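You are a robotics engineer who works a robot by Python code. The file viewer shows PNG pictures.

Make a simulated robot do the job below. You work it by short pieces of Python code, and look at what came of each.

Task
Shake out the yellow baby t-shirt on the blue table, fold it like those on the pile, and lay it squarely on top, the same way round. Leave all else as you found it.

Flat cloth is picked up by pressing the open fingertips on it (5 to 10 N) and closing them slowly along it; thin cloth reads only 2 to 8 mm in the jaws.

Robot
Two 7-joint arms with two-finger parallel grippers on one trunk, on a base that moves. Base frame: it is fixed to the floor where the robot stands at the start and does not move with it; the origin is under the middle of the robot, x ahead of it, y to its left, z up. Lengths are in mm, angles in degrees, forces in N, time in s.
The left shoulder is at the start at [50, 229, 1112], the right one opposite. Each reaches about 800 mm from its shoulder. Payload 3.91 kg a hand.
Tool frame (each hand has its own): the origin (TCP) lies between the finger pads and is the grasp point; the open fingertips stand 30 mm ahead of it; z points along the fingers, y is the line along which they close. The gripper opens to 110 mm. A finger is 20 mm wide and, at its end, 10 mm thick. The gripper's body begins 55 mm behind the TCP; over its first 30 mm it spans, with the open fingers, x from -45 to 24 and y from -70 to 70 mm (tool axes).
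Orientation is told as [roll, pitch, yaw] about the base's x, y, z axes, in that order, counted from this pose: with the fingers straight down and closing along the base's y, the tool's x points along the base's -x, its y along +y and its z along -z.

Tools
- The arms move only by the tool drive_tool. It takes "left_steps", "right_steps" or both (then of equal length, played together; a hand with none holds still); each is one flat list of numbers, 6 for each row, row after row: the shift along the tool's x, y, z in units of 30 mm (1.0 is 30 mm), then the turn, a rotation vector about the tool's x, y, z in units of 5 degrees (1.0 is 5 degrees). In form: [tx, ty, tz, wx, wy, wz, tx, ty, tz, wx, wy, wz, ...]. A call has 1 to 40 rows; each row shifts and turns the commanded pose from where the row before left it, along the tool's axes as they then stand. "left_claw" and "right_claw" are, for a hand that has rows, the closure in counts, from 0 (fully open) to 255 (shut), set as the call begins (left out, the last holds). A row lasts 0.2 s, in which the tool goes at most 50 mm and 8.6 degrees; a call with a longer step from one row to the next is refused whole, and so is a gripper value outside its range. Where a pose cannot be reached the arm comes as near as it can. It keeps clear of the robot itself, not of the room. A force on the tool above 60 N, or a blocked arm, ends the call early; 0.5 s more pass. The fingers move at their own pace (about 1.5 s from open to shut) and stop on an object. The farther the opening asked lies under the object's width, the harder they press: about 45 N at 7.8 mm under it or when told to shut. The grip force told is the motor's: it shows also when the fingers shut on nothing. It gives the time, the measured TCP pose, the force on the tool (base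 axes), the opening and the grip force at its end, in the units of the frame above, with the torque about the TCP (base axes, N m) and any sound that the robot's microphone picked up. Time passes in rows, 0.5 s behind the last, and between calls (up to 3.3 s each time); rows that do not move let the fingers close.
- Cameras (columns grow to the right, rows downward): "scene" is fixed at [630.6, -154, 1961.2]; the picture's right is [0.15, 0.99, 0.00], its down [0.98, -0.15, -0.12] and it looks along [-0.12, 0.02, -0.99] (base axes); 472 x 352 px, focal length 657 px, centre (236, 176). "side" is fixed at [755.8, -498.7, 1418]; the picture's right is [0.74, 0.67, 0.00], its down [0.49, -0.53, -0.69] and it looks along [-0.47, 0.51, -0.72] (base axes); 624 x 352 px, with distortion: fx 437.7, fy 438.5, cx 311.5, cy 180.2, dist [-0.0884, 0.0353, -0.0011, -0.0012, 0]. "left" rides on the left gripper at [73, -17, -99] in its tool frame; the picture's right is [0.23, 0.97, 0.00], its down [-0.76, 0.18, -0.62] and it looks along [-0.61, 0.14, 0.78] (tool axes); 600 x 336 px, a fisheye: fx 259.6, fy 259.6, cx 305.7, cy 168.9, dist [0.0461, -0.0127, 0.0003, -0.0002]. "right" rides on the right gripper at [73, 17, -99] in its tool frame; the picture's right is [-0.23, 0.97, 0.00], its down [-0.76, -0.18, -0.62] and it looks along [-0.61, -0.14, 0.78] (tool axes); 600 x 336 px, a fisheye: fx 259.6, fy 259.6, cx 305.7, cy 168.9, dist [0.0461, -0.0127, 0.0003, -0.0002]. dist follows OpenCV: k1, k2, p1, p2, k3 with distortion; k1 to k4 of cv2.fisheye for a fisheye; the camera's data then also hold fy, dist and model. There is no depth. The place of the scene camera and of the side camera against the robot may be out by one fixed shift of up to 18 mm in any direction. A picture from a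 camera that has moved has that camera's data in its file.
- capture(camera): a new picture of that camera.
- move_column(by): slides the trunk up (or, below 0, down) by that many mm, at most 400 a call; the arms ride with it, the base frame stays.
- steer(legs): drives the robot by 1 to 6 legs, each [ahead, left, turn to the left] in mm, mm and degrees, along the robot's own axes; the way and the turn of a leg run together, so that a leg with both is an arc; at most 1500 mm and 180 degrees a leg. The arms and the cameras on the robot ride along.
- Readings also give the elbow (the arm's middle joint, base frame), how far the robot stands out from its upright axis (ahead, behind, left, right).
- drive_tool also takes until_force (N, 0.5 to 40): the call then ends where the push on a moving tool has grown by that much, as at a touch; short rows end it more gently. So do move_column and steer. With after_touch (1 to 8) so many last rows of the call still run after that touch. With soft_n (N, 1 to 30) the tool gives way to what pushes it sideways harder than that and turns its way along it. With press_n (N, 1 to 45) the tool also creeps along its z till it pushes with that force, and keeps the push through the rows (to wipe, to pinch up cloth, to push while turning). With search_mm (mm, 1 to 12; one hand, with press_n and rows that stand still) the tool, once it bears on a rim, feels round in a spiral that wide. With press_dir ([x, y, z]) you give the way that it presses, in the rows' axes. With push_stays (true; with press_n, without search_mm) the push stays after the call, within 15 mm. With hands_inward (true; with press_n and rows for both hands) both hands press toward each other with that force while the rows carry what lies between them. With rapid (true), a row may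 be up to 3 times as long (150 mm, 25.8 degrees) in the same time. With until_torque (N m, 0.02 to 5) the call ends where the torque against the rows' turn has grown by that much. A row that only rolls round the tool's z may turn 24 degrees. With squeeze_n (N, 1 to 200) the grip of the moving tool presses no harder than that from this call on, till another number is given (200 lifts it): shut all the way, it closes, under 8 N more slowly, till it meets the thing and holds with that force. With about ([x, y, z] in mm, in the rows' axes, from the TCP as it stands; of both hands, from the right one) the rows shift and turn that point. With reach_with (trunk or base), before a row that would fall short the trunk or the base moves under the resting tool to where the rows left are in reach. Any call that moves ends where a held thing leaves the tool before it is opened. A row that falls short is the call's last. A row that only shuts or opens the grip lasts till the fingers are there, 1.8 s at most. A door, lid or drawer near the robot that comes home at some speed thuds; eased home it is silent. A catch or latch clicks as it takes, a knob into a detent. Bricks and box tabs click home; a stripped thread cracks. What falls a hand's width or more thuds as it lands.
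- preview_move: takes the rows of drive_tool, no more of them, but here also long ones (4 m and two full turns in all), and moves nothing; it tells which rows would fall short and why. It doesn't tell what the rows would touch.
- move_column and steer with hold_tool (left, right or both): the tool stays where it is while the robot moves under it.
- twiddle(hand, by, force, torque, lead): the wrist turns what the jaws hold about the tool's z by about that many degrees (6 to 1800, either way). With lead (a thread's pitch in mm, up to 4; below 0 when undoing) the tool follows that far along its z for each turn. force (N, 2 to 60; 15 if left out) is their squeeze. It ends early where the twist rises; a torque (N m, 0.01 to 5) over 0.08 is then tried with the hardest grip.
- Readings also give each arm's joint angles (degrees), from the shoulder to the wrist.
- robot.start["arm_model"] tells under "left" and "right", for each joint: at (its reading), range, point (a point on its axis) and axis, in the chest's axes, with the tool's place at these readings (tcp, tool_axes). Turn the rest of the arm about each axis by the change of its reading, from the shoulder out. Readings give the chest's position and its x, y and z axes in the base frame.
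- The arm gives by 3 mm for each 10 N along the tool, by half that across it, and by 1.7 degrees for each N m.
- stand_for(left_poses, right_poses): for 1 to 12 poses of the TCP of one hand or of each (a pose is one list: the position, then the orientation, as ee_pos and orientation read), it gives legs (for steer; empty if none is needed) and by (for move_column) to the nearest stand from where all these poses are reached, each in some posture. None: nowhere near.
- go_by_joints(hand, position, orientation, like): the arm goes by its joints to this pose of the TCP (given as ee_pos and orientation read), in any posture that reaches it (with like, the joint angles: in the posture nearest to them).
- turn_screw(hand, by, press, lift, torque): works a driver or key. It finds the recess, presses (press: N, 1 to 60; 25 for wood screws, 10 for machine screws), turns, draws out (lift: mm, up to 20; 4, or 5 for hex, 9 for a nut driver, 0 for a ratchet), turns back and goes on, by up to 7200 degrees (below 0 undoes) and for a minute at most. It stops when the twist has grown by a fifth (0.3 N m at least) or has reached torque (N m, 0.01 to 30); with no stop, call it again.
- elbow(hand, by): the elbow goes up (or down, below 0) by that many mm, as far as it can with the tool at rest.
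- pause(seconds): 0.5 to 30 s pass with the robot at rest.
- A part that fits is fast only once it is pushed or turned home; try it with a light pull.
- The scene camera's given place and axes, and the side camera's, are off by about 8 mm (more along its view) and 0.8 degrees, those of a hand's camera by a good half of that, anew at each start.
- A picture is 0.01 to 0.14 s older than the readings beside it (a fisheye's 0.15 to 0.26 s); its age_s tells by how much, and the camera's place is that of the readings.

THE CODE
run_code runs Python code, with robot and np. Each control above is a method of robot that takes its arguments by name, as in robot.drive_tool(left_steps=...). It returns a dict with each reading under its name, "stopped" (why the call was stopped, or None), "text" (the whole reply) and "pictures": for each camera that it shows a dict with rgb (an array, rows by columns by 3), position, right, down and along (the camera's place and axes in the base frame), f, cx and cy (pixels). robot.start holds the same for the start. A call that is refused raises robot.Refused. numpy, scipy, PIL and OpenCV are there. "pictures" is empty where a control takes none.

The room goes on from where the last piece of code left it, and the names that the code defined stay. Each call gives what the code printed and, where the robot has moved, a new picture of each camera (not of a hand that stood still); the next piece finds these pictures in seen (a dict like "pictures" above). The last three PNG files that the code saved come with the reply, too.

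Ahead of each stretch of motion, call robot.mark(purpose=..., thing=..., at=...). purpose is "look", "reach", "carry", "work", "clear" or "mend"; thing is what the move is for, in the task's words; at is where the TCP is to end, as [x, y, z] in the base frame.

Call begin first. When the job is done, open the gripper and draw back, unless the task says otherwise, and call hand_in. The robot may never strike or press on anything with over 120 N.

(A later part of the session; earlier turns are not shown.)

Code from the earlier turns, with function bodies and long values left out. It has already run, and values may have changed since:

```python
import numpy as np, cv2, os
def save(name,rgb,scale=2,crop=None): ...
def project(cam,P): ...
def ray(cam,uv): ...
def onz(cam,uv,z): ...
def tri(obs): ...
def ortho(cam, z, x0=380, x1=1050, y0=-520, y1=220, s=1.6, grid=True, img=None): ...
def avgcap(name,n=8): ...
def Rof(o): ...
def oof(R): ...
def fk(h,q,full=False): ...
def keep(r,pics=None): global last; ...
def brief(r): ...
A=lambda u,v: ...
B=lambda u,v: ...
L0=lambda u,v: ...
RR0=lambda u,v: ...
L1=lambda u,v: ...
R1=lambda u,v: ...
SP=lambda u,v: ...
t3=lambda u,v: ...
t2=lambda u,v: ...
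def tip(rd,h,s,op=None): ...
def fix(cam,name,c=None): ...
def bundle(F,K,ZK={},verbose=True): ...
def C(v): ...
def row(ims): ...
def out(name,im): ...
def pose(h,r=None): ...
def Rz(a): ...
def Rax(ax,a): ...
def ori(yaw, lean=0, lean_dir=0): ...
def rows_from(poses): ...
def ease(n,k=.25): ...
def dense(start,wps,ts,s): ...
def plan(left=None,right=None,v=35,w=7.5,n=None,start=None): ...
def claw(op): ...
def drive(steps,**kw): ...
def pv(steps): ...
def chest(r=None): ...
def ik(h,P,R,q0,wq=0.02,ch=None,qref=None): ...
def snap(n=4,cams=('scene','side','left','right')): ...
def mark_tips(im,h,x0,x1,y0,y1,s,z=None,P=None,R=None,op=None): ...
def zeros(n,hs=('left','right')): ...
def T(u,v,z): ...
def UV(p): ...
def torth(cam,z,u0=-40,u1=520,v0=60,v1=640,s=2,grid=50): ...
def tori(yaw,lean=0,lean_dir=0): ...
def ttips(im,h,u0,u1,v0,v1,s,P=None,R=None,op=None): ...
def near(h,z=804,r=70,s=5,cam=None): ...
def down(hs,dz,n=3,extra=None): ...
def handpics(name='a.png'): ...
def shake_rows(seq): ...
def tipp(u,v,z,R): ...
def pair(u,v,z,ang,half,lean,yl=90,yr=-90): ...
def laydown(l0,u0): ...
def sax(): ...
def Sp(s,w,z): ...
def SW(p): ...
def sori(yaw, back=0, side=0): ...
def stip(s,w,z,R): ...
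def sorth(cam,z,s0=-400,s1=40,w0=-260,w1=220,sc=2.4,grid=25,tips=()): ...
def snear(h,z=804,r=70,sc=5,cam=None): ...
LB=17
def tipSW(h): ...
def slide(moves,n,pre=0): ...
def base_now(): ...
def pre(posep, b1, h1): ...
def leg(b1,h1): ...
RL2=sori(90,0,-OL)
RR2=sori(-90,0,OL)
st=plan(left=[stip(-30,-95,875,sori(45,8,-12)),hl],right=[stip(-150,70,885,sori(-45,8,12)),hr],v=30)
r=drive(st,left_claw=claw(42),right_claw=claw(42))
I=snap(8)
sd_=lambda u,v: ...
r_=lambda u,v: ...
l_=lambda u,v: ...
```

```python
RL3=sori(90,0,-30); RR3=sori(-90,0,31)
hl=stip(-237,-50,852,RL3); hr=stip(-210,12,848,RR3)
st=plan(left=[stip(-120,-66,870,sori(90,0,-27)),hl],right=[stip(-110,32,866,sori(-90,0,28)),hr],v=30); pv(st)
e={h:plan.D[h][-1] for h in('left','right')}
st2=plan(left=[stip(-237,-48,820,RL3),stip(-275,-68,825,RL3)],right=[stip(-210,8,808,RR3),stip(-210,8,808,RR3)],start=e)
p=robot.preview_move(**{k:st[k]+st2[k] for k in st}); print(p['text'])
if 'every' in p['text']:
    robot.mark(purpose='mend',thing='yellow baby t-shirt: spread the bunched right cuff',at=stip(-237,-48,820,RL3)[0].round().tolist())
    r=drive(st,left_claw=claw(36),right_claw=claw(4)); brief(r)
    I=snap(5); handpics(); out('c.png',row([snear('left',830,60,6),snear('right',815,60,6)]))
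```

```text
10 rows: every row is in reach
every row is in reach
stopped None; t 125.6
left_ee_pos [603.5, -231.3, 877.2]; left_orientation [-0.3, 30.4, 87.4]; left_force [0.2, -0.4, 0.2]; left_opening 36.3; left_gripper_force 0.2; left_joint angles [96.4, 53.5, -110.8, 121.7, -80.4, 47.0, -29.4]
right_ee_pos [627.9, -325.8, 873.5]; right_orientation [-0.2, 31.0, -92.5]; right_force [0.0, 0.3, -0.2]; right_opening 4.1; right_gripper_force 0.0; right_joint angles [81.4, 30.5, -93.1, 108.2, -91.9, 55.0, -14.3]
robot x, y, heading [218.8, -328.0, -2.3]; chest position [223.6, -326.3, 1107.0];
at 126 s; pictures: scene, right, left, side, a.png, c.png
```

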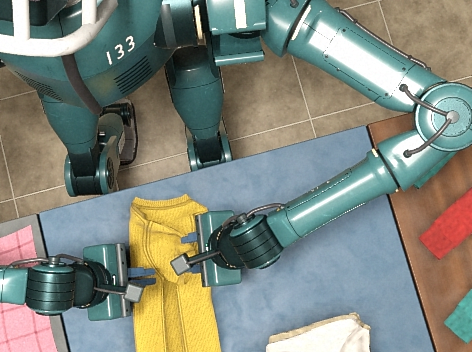

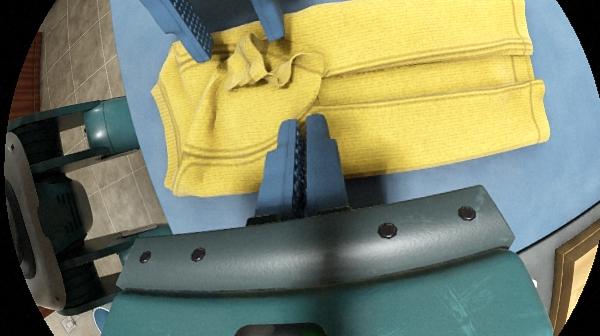

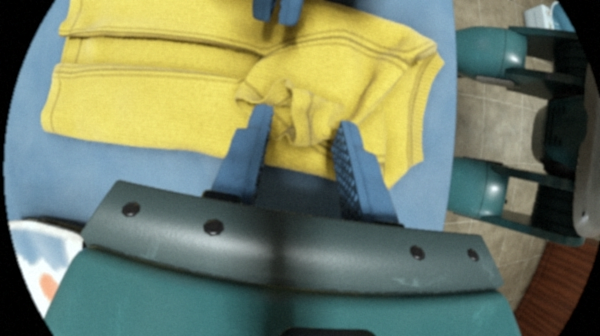

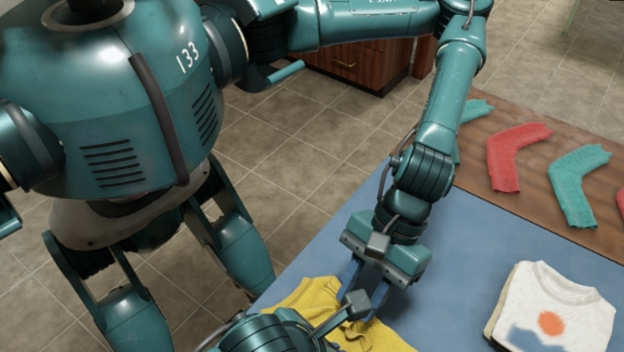

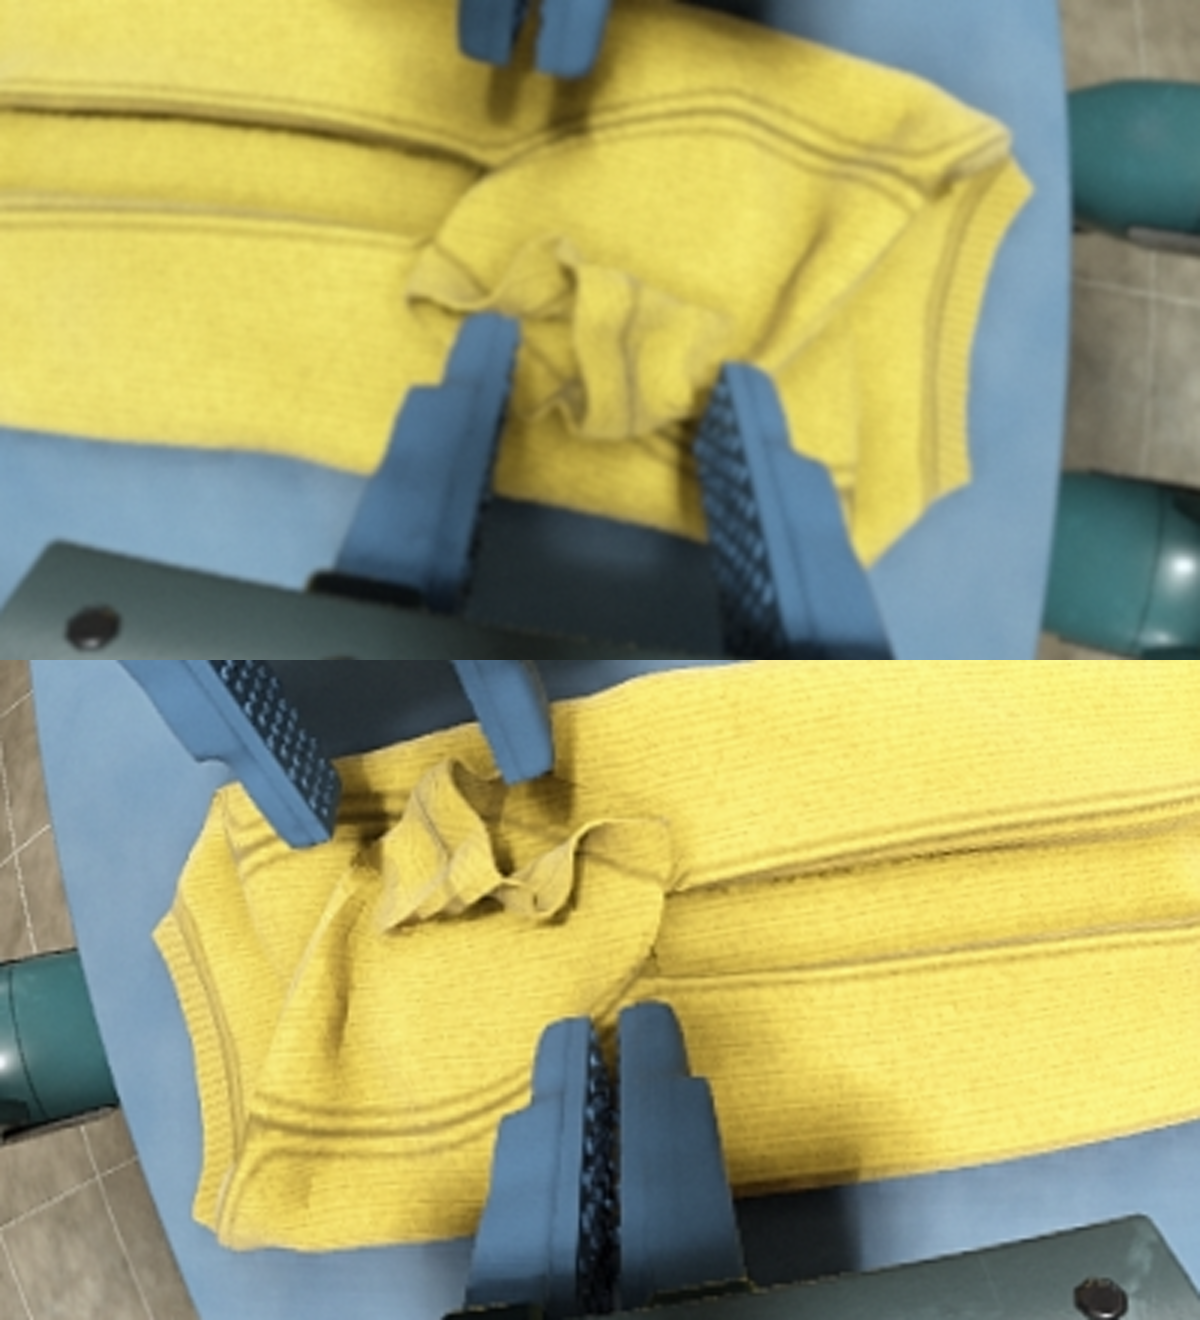

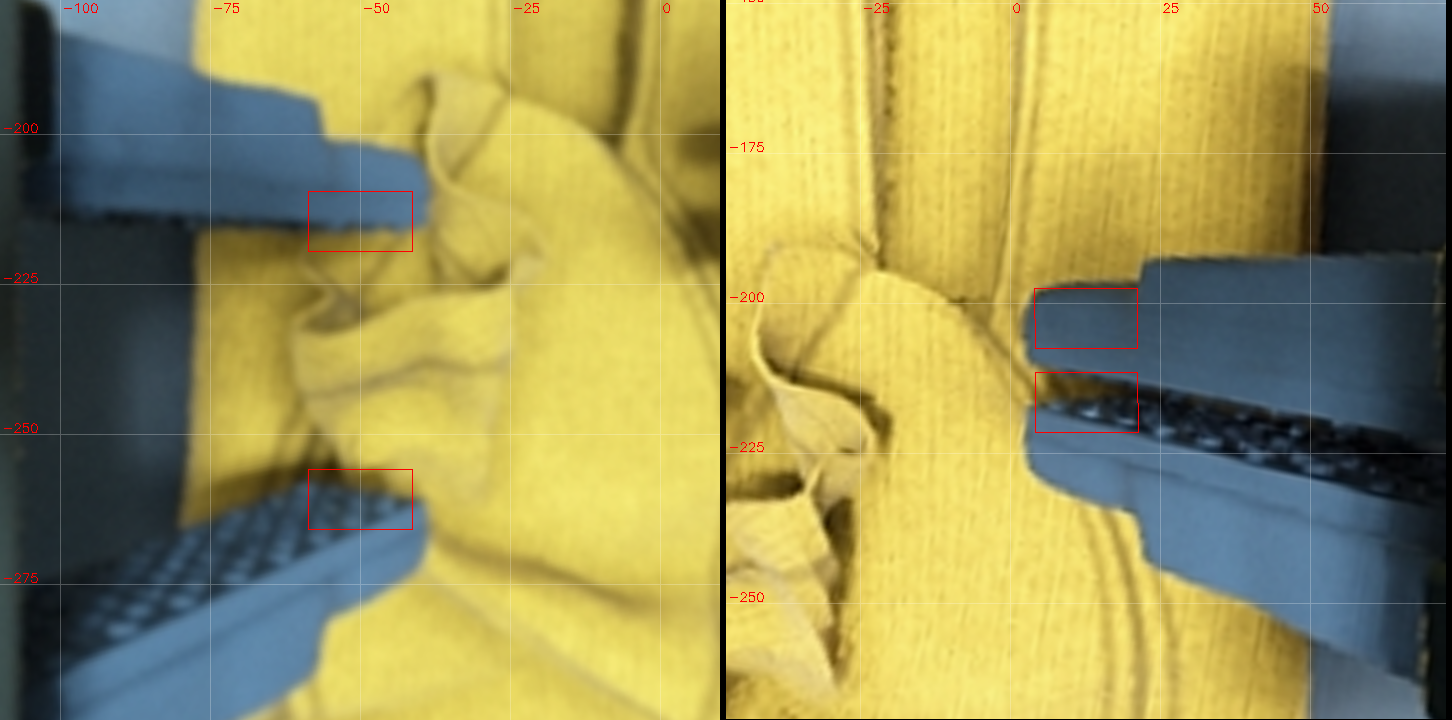

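```python
st=plan(left=[stip(-238,-53,822,RL3)],right=[stip(-212,2,815,RR3)],v=12)
r=drive(st)
def vdir(h): return [float(x) for x in pose(h)[1].T@np.array([0,0,-1.])]
r=drive(zeros(6,('right',)),press_n=8,press_dir=vdir('right'),push_stays=True); print(r['right_force'],tipSW('right'))
r=drive(zeros(1,('left',)),left_claw=255); brief(r)
I=snap(2,('left','right')); handpics('b.png')
st=plan(left=[stip(-268,-66,828,RL3)],n=8)
r=drive(st,until_force=3); brief(r); print(tipSW('left'))
I=snap(3); handpics()
```

```text
[-0.7, 0.1, 7.9] [-212.1    1.2  809.5]
stopped None; t 129.1
left_ee_pos [603.2, -228.7, 848.4]; left_orientation [0.1, 29.8, 87.5]; left_force [0.1, -0.4, 0.4]; left_opening 2.2; left_gripper_force 45.3; left_joint angles [92.9, 52.7, -112.3, 119.9, -83.4, 44.9, -30.2]
right_ee_pos [625.4, -314.4, 835.1]; right_orientation [0.5, 31.3, -92.1]; right_force [-0.6, 0.3, 7.8]; right_opening 4.1; right_gripper_force 0.0; right_joint angles [77.3, 28.2, -95.5, 105.8, -97.2, 51.4, -13.8]
robot x, y, heading [218.8, -328.0, -2.3]; chest position [223.2, -326.3, 1106.8]; 
stopped stopped in row 8 (left hand): the force on the tool changed by as much as was asked; the commanded pose now lies on the row's line, as far along as the tool got; t 131.5
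left_ee_pos [576.1, -215.0, 854.0]; left_orientation [-0.1, 30.0, 87.5]; left_force [1.7, -2.7, 0.0]; left_opening 2.2; left_gripper_force 44.9; left_joint angles [93.6, 57.8, -113.0, 126.3, -86.5, 45.3, -27.9]
right_ee_pos [625.1, -314.0, 835.2]; right_orientation [0.4, 31.4, -92.1]; right_force [-1.4, 1.1, 7.8]; right_opening 3.7; right_gripper_force 0.0; right_joint angles [77.3, 28.2, -95.5, 105.8, -97.1, 51.3, -13.9]
robot x, y, heading [218.8, -328.0, -2.3]; chest position [223.3, -326.4, 1106.8]; 
[-265.8  -65.3  828. ]
at 132 s; pictures: scene, right, left, side, b.png, a.png
```

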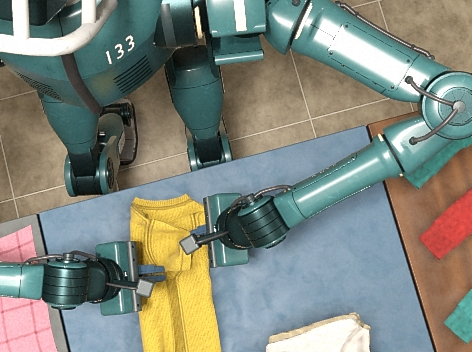

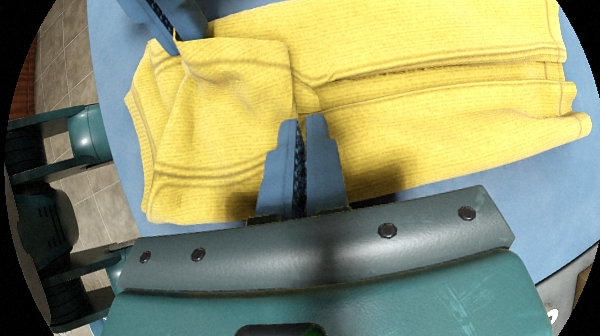

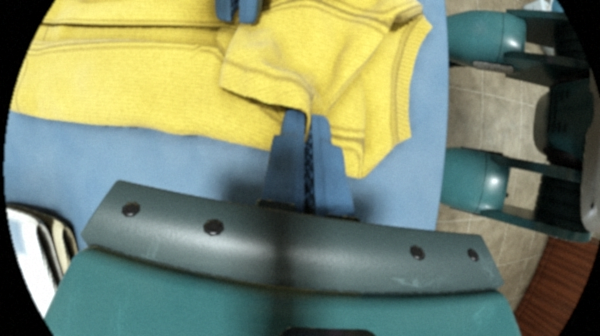

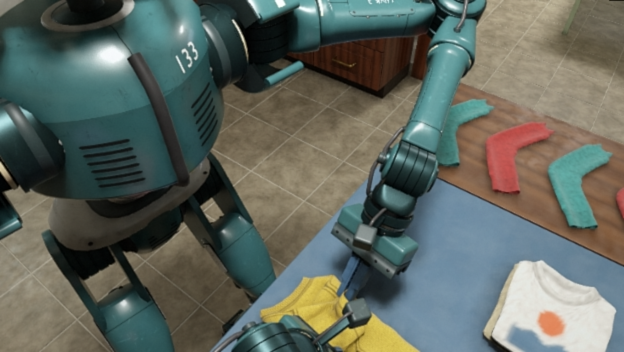

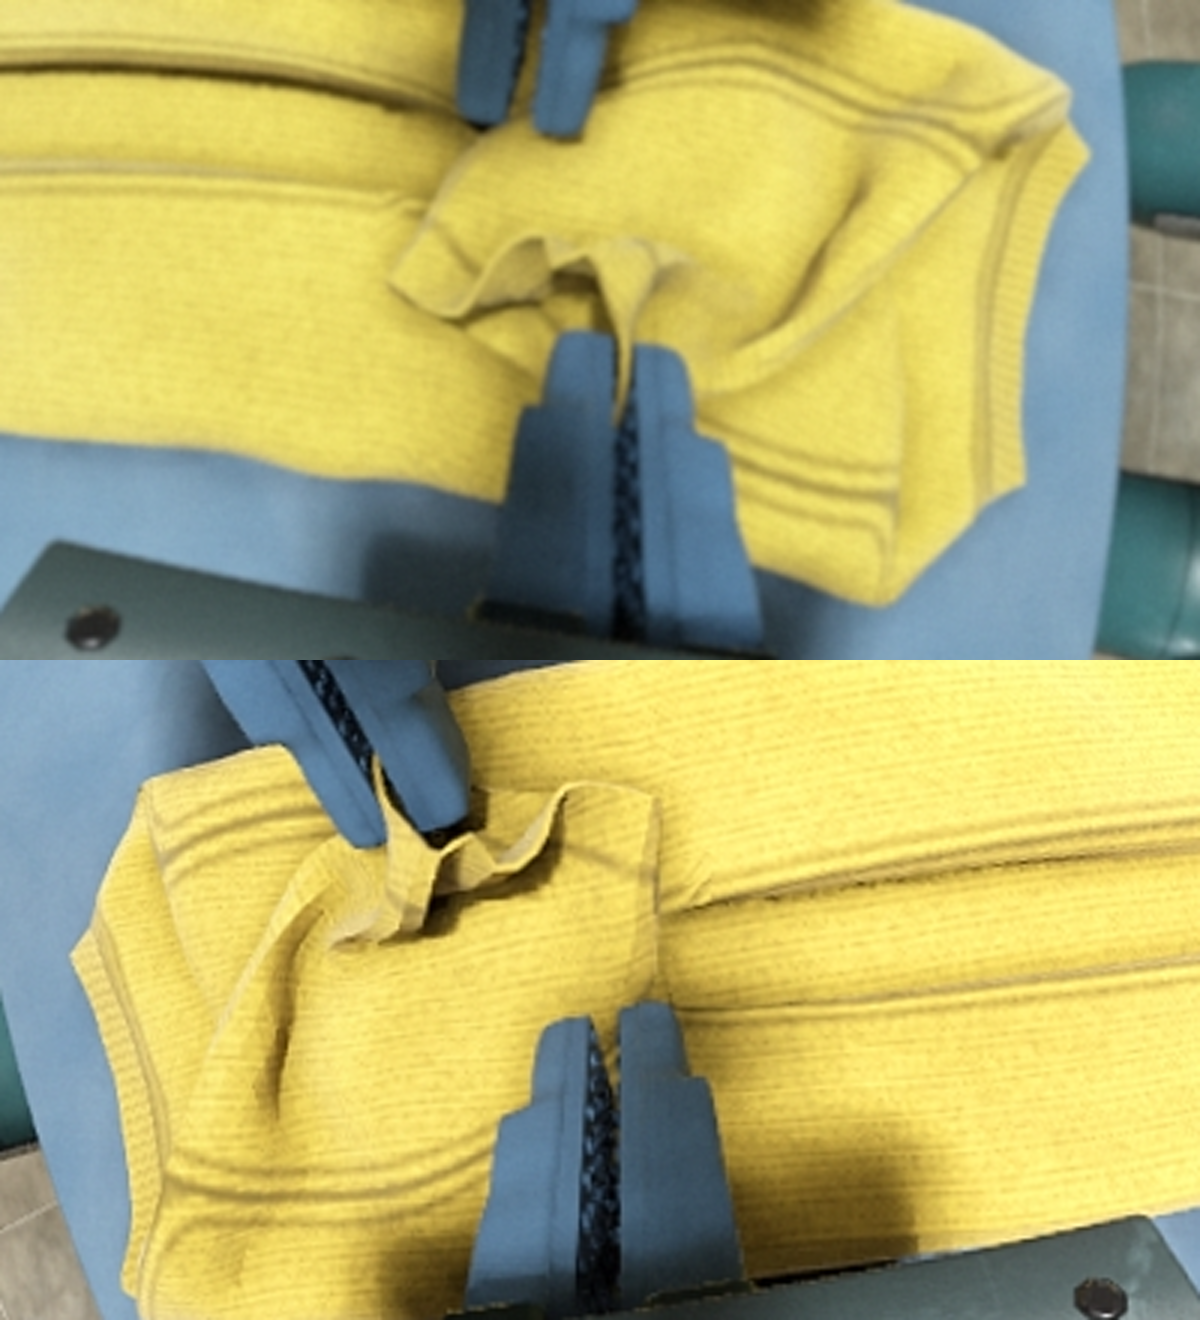

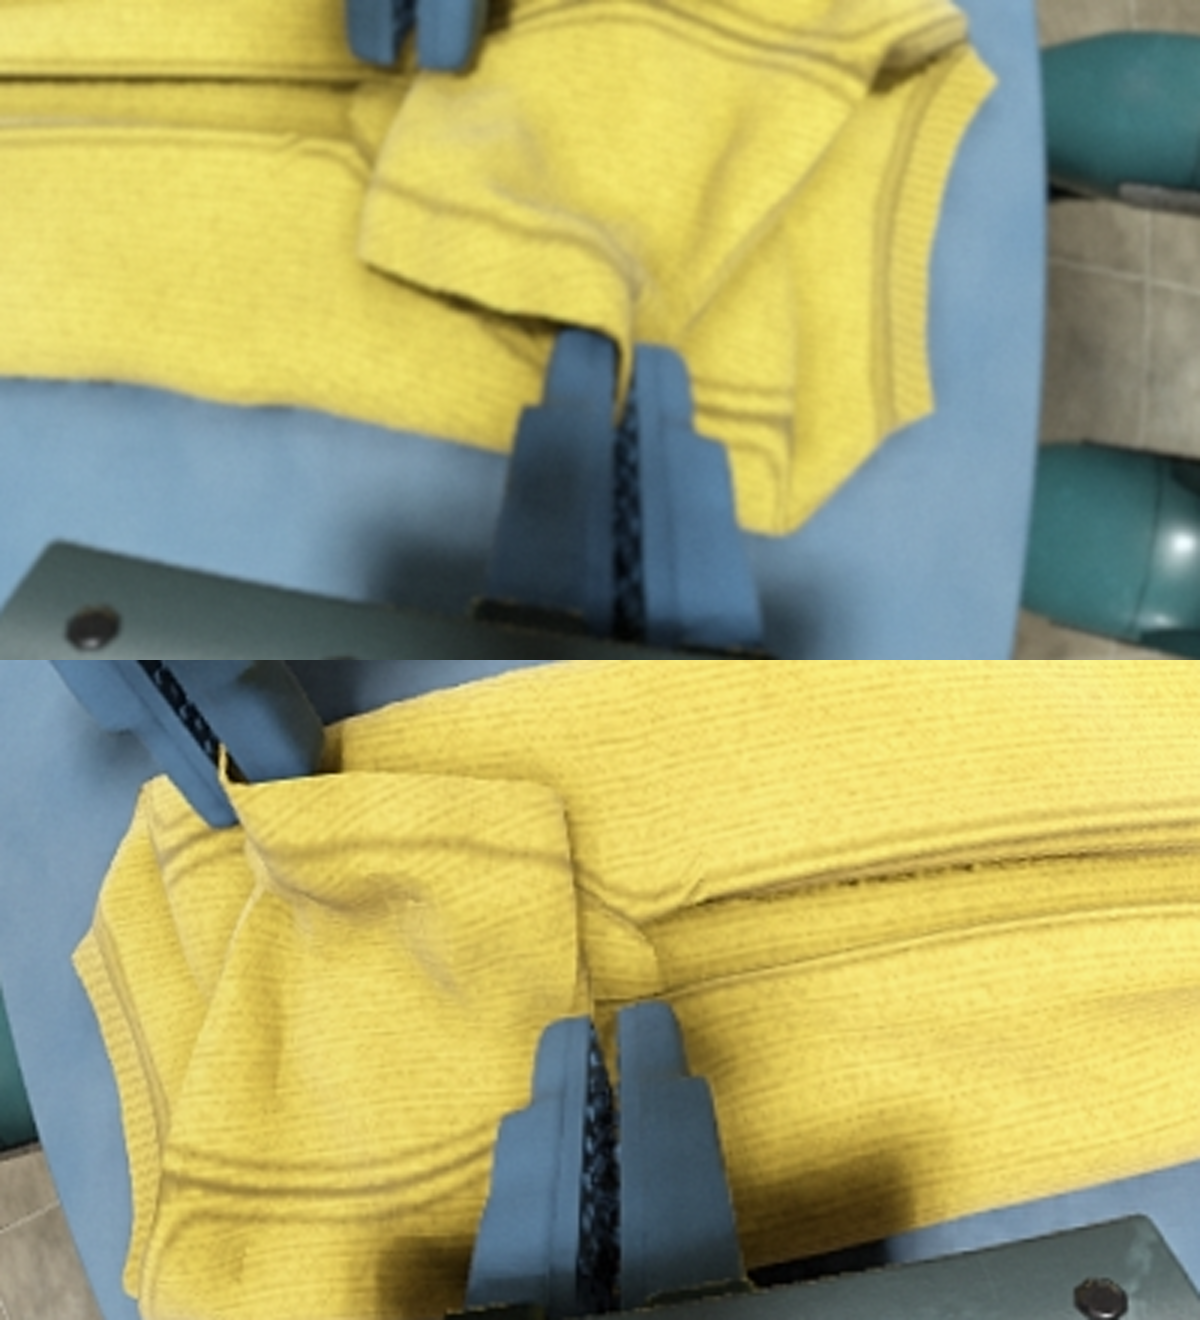

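```python
out('c.png',row([sorth(I[c],808,-370,40,-130,110,2.4) for c in('scene','left','right')]))
```

```text
at 132 s; pictures: c.png
```

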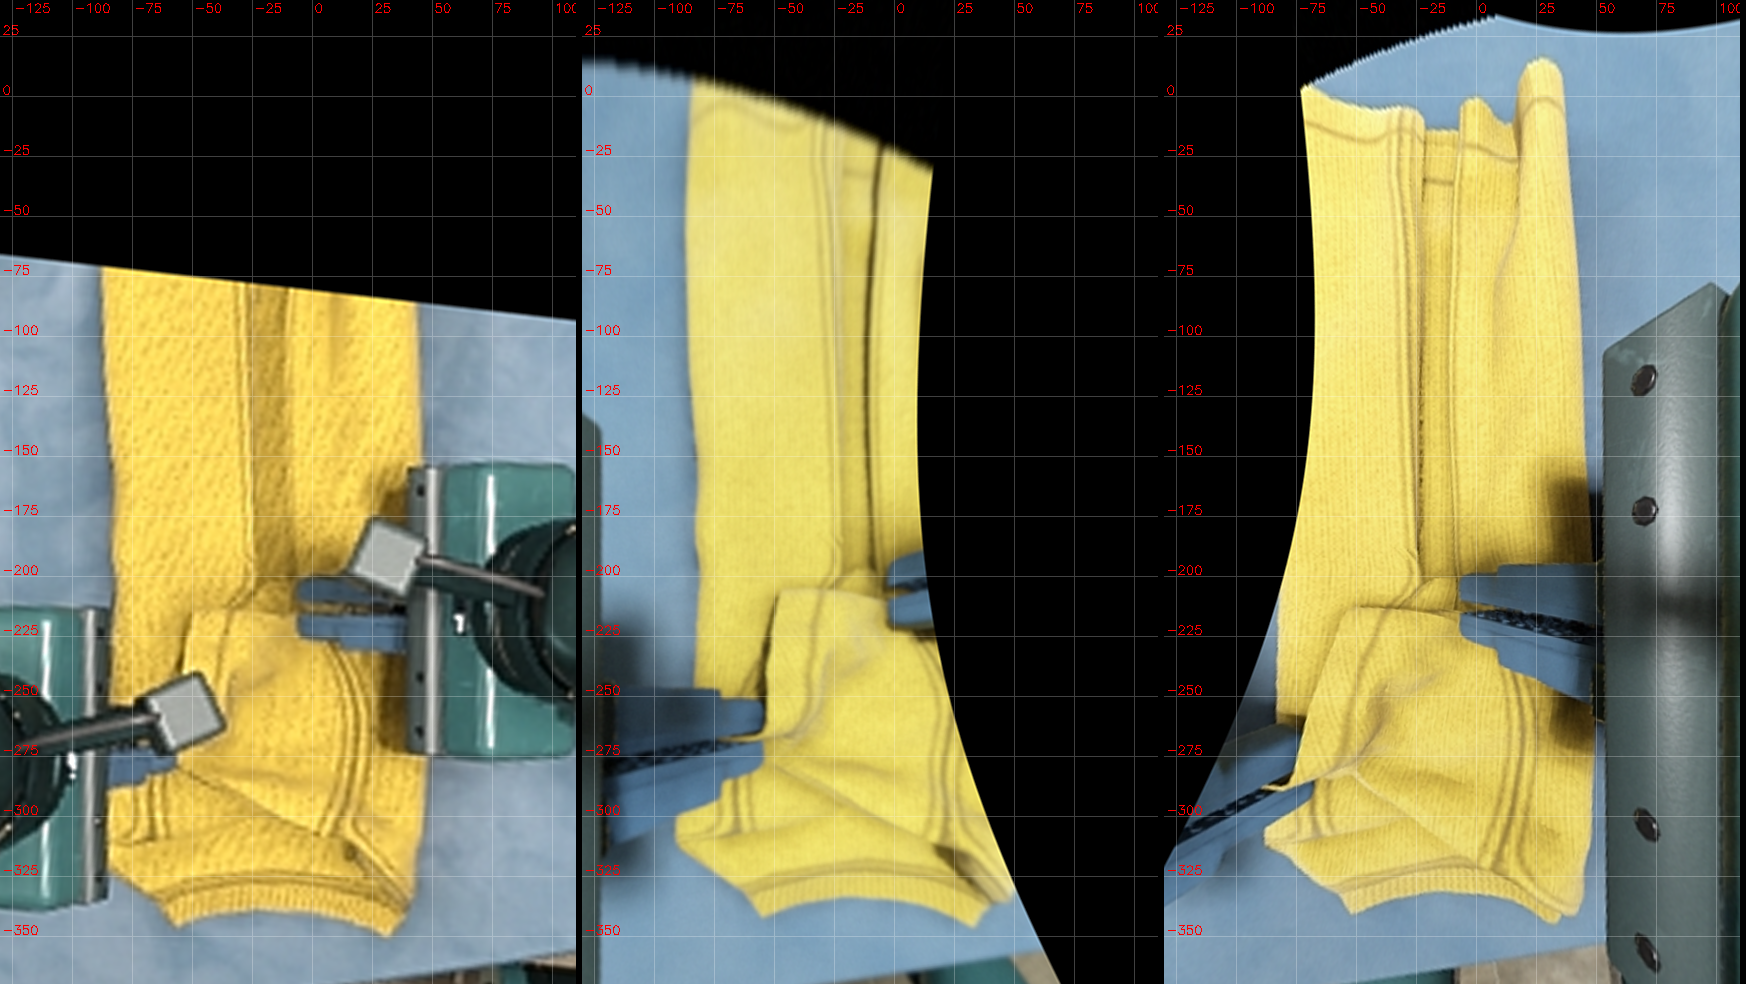

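```python
robot.mark(purpose='mend',thing='yellow baby t-shirt: lay the right flap anew on its line',at=stip(-262,70,912,RL3)[0].round().tolist())
st=plan(left=[stip(-264,-60,834,RL3),stip(-262,-45,860,RL3),stip(-261,10,903,RL3),stip(-260,72,910,RL3)],
        right=[stip(-208,14,840,RR3),stip(-150,65,875,sori(-65,5,22)),stip(-70,60,888,sori(-25,13,8)),stip(-38,45,880,sori(0,LB))],v=24)
p=robot.preview_move(**st); print(p['text'])
if 'every' in p['text']:
    r=drive(st,right_claw=claw(46)); brief(r)
    I=snap(4); handpics(); out('c.png',row([sorth(I[c],808,-370,40,-130,130,2.2) for c in('scene','left','right')])); save('b.png',I['side']['rgb'],5,(200,180,480,352))
```

```text
every row is in reach
stopped None; t 135.6
left_ee_pos [576.0, -352.3, 934.9]; left_orientation [0.1, 30.1, 87.5]; left_force [-0.2, -0.4, 0.1]; left_opening 2.2; left_gripper_force 45.5; left_joint angles [101.3, 32.1, -103.4, 120.7, -83.2, 48.9, -4.1]
right_ee_pos [789.7, -350.4, 903.9]; right_orientation [-0.1, -17.0, -2.8]; right_force [-0.6, 0.0, -0.1]; right_opening 46.6; right_gripper_force 0.0; right_joint angles [94.3, 8.7, -100.7, 72.7, -98.8, 74.6, -113.2]
robot x, y, heading [218.8, -328.0, -2.3]; chest position [223.7, -326.2, 1106.8];
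at 136 s; pictures: scene, right, left, side, a.png, c.png, b.png
```

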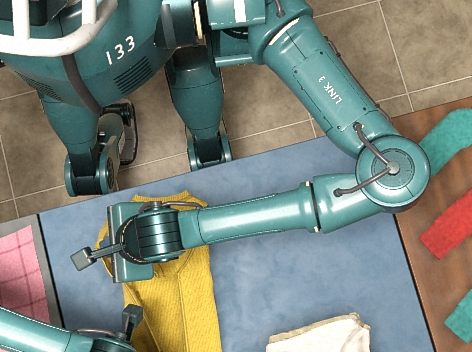

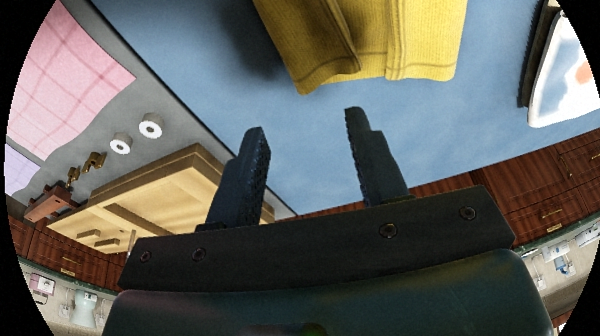

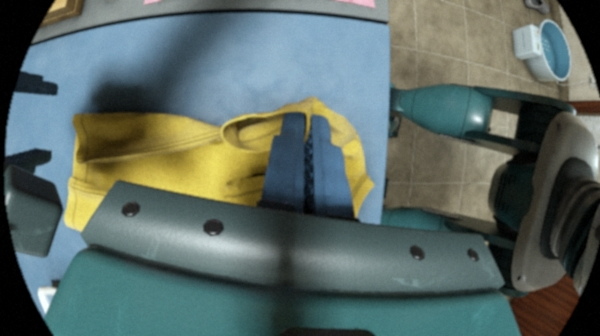

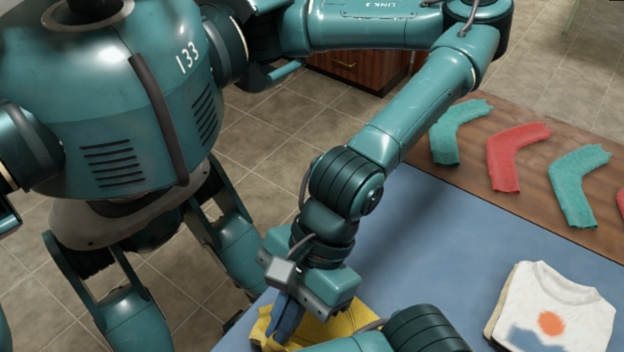

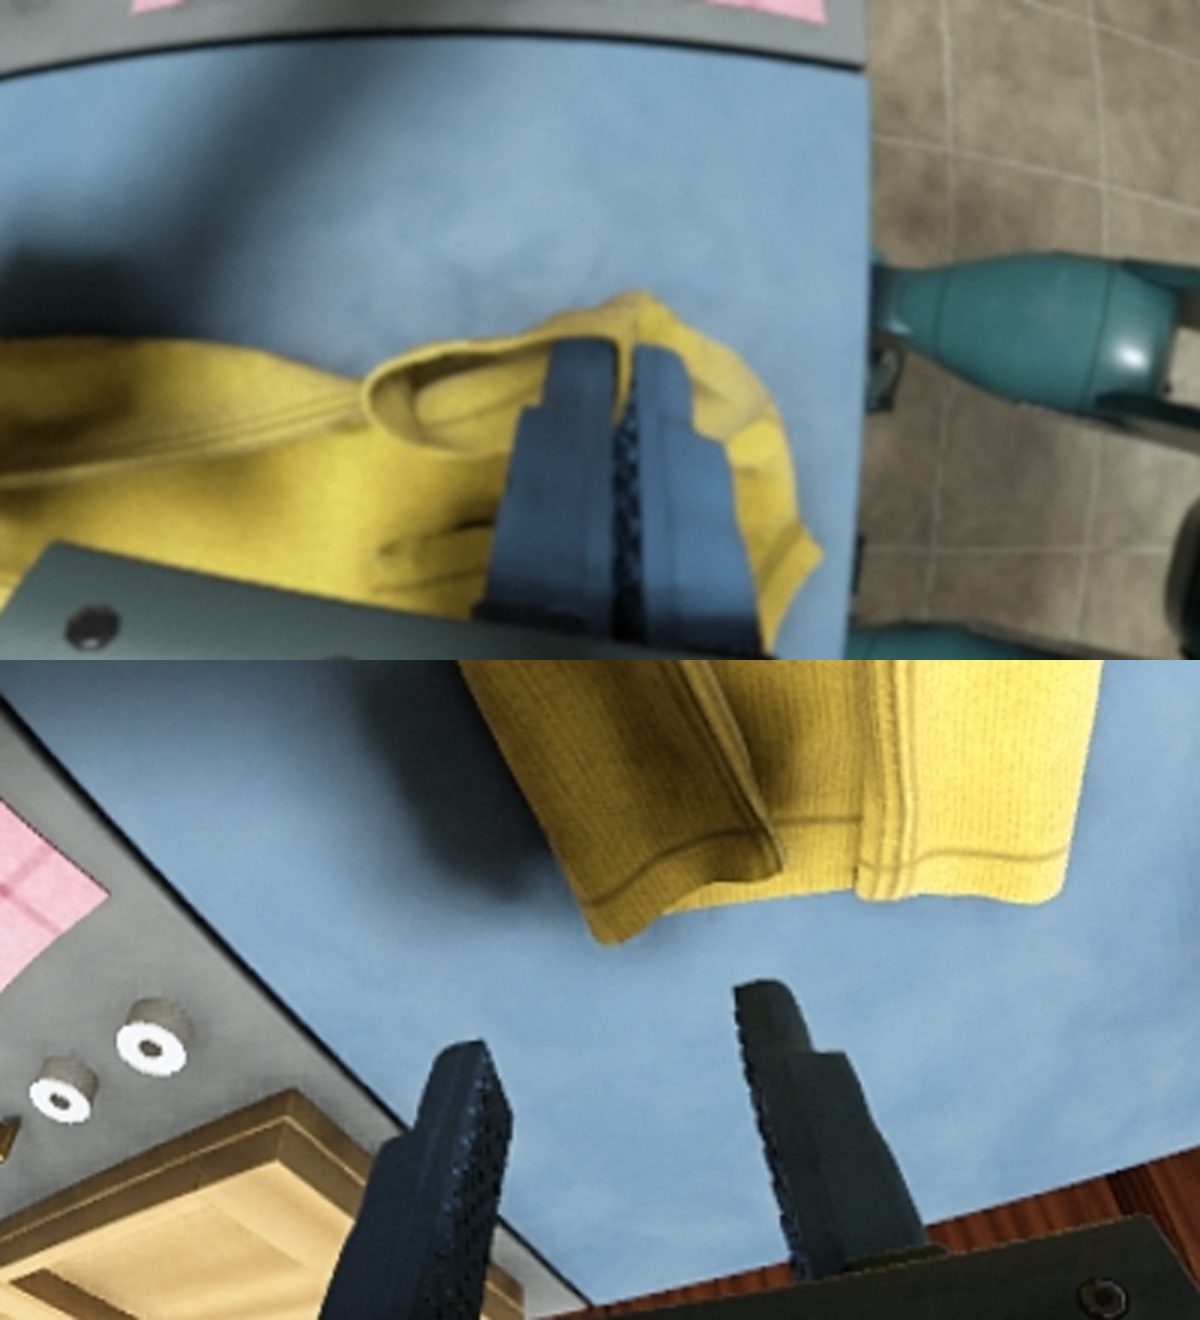

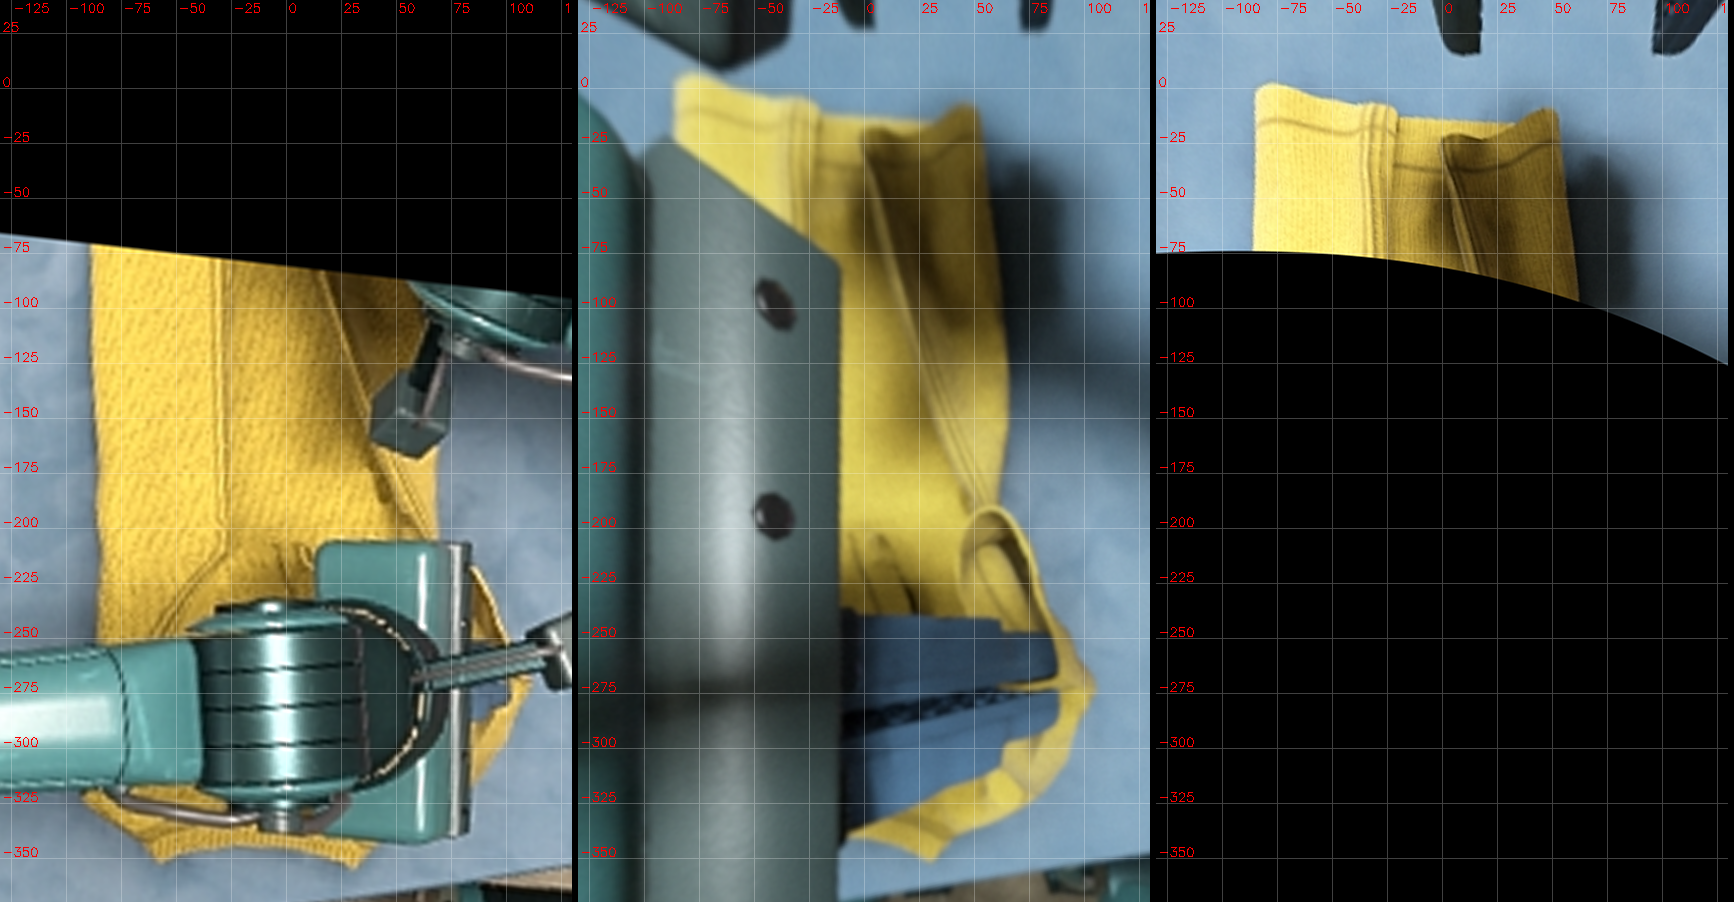

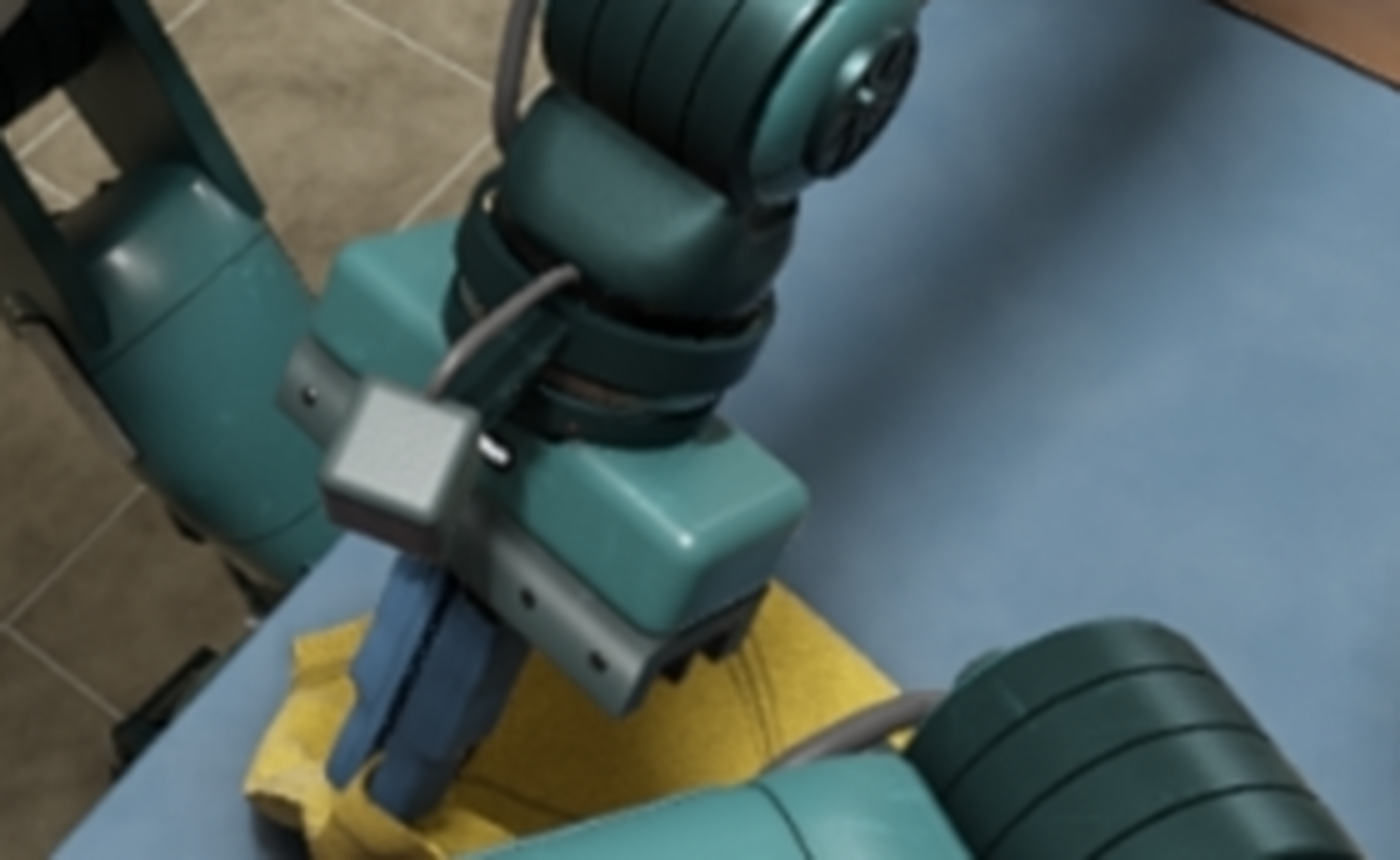

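```python
st=plan(left=[stip(-265,30,895,RL3),stip(-271,-15,858,RL3),stip(-275,-36,821,RL3)],
        right=[stip(-33,42,872,sori(-35,11,8)),stip(-29,38,862,sori(-65,5,16)),stip(-25,35,850,RR2)],v=14)
r=drive(st); brief(r)
I=snap(4); handpics(); out('c.png',row([sorth(I[c],808,-380,30,-130,130,2.2) for c in('scene','left','right')]))
```

```text
stopped None; t 139.7
left_ee_pos [565.6, -243.2, 847.9]; left_orientation [0.0, 29.8, 87.6]; left_force [-0.1, -0.6, 0.3]; left_opening 2.2; left_gripper_force 45.0; left_joint angles [92.5, 52.4, -113.3, 127.5, -92.4, 43.6, -18.7]
right_ee_pos [810.9, -352.0, 877.6]; right_orientation [-0.1, 21.9, -92.3]; right_force [0.0, 0.4, -0.2]; right_opening 46.6; right_gripper_force 0.0; right_joint angles [83.1, 10.0, -87.2, 53.2, -79.7, 72.6, -49.8]
robot x, y, heading [218.8, -328.0, -2.3]; chest position [223.7, -326.3, 1106.9];
at 140 s; pictures: scene, right, left, side, a.png, c.png
```

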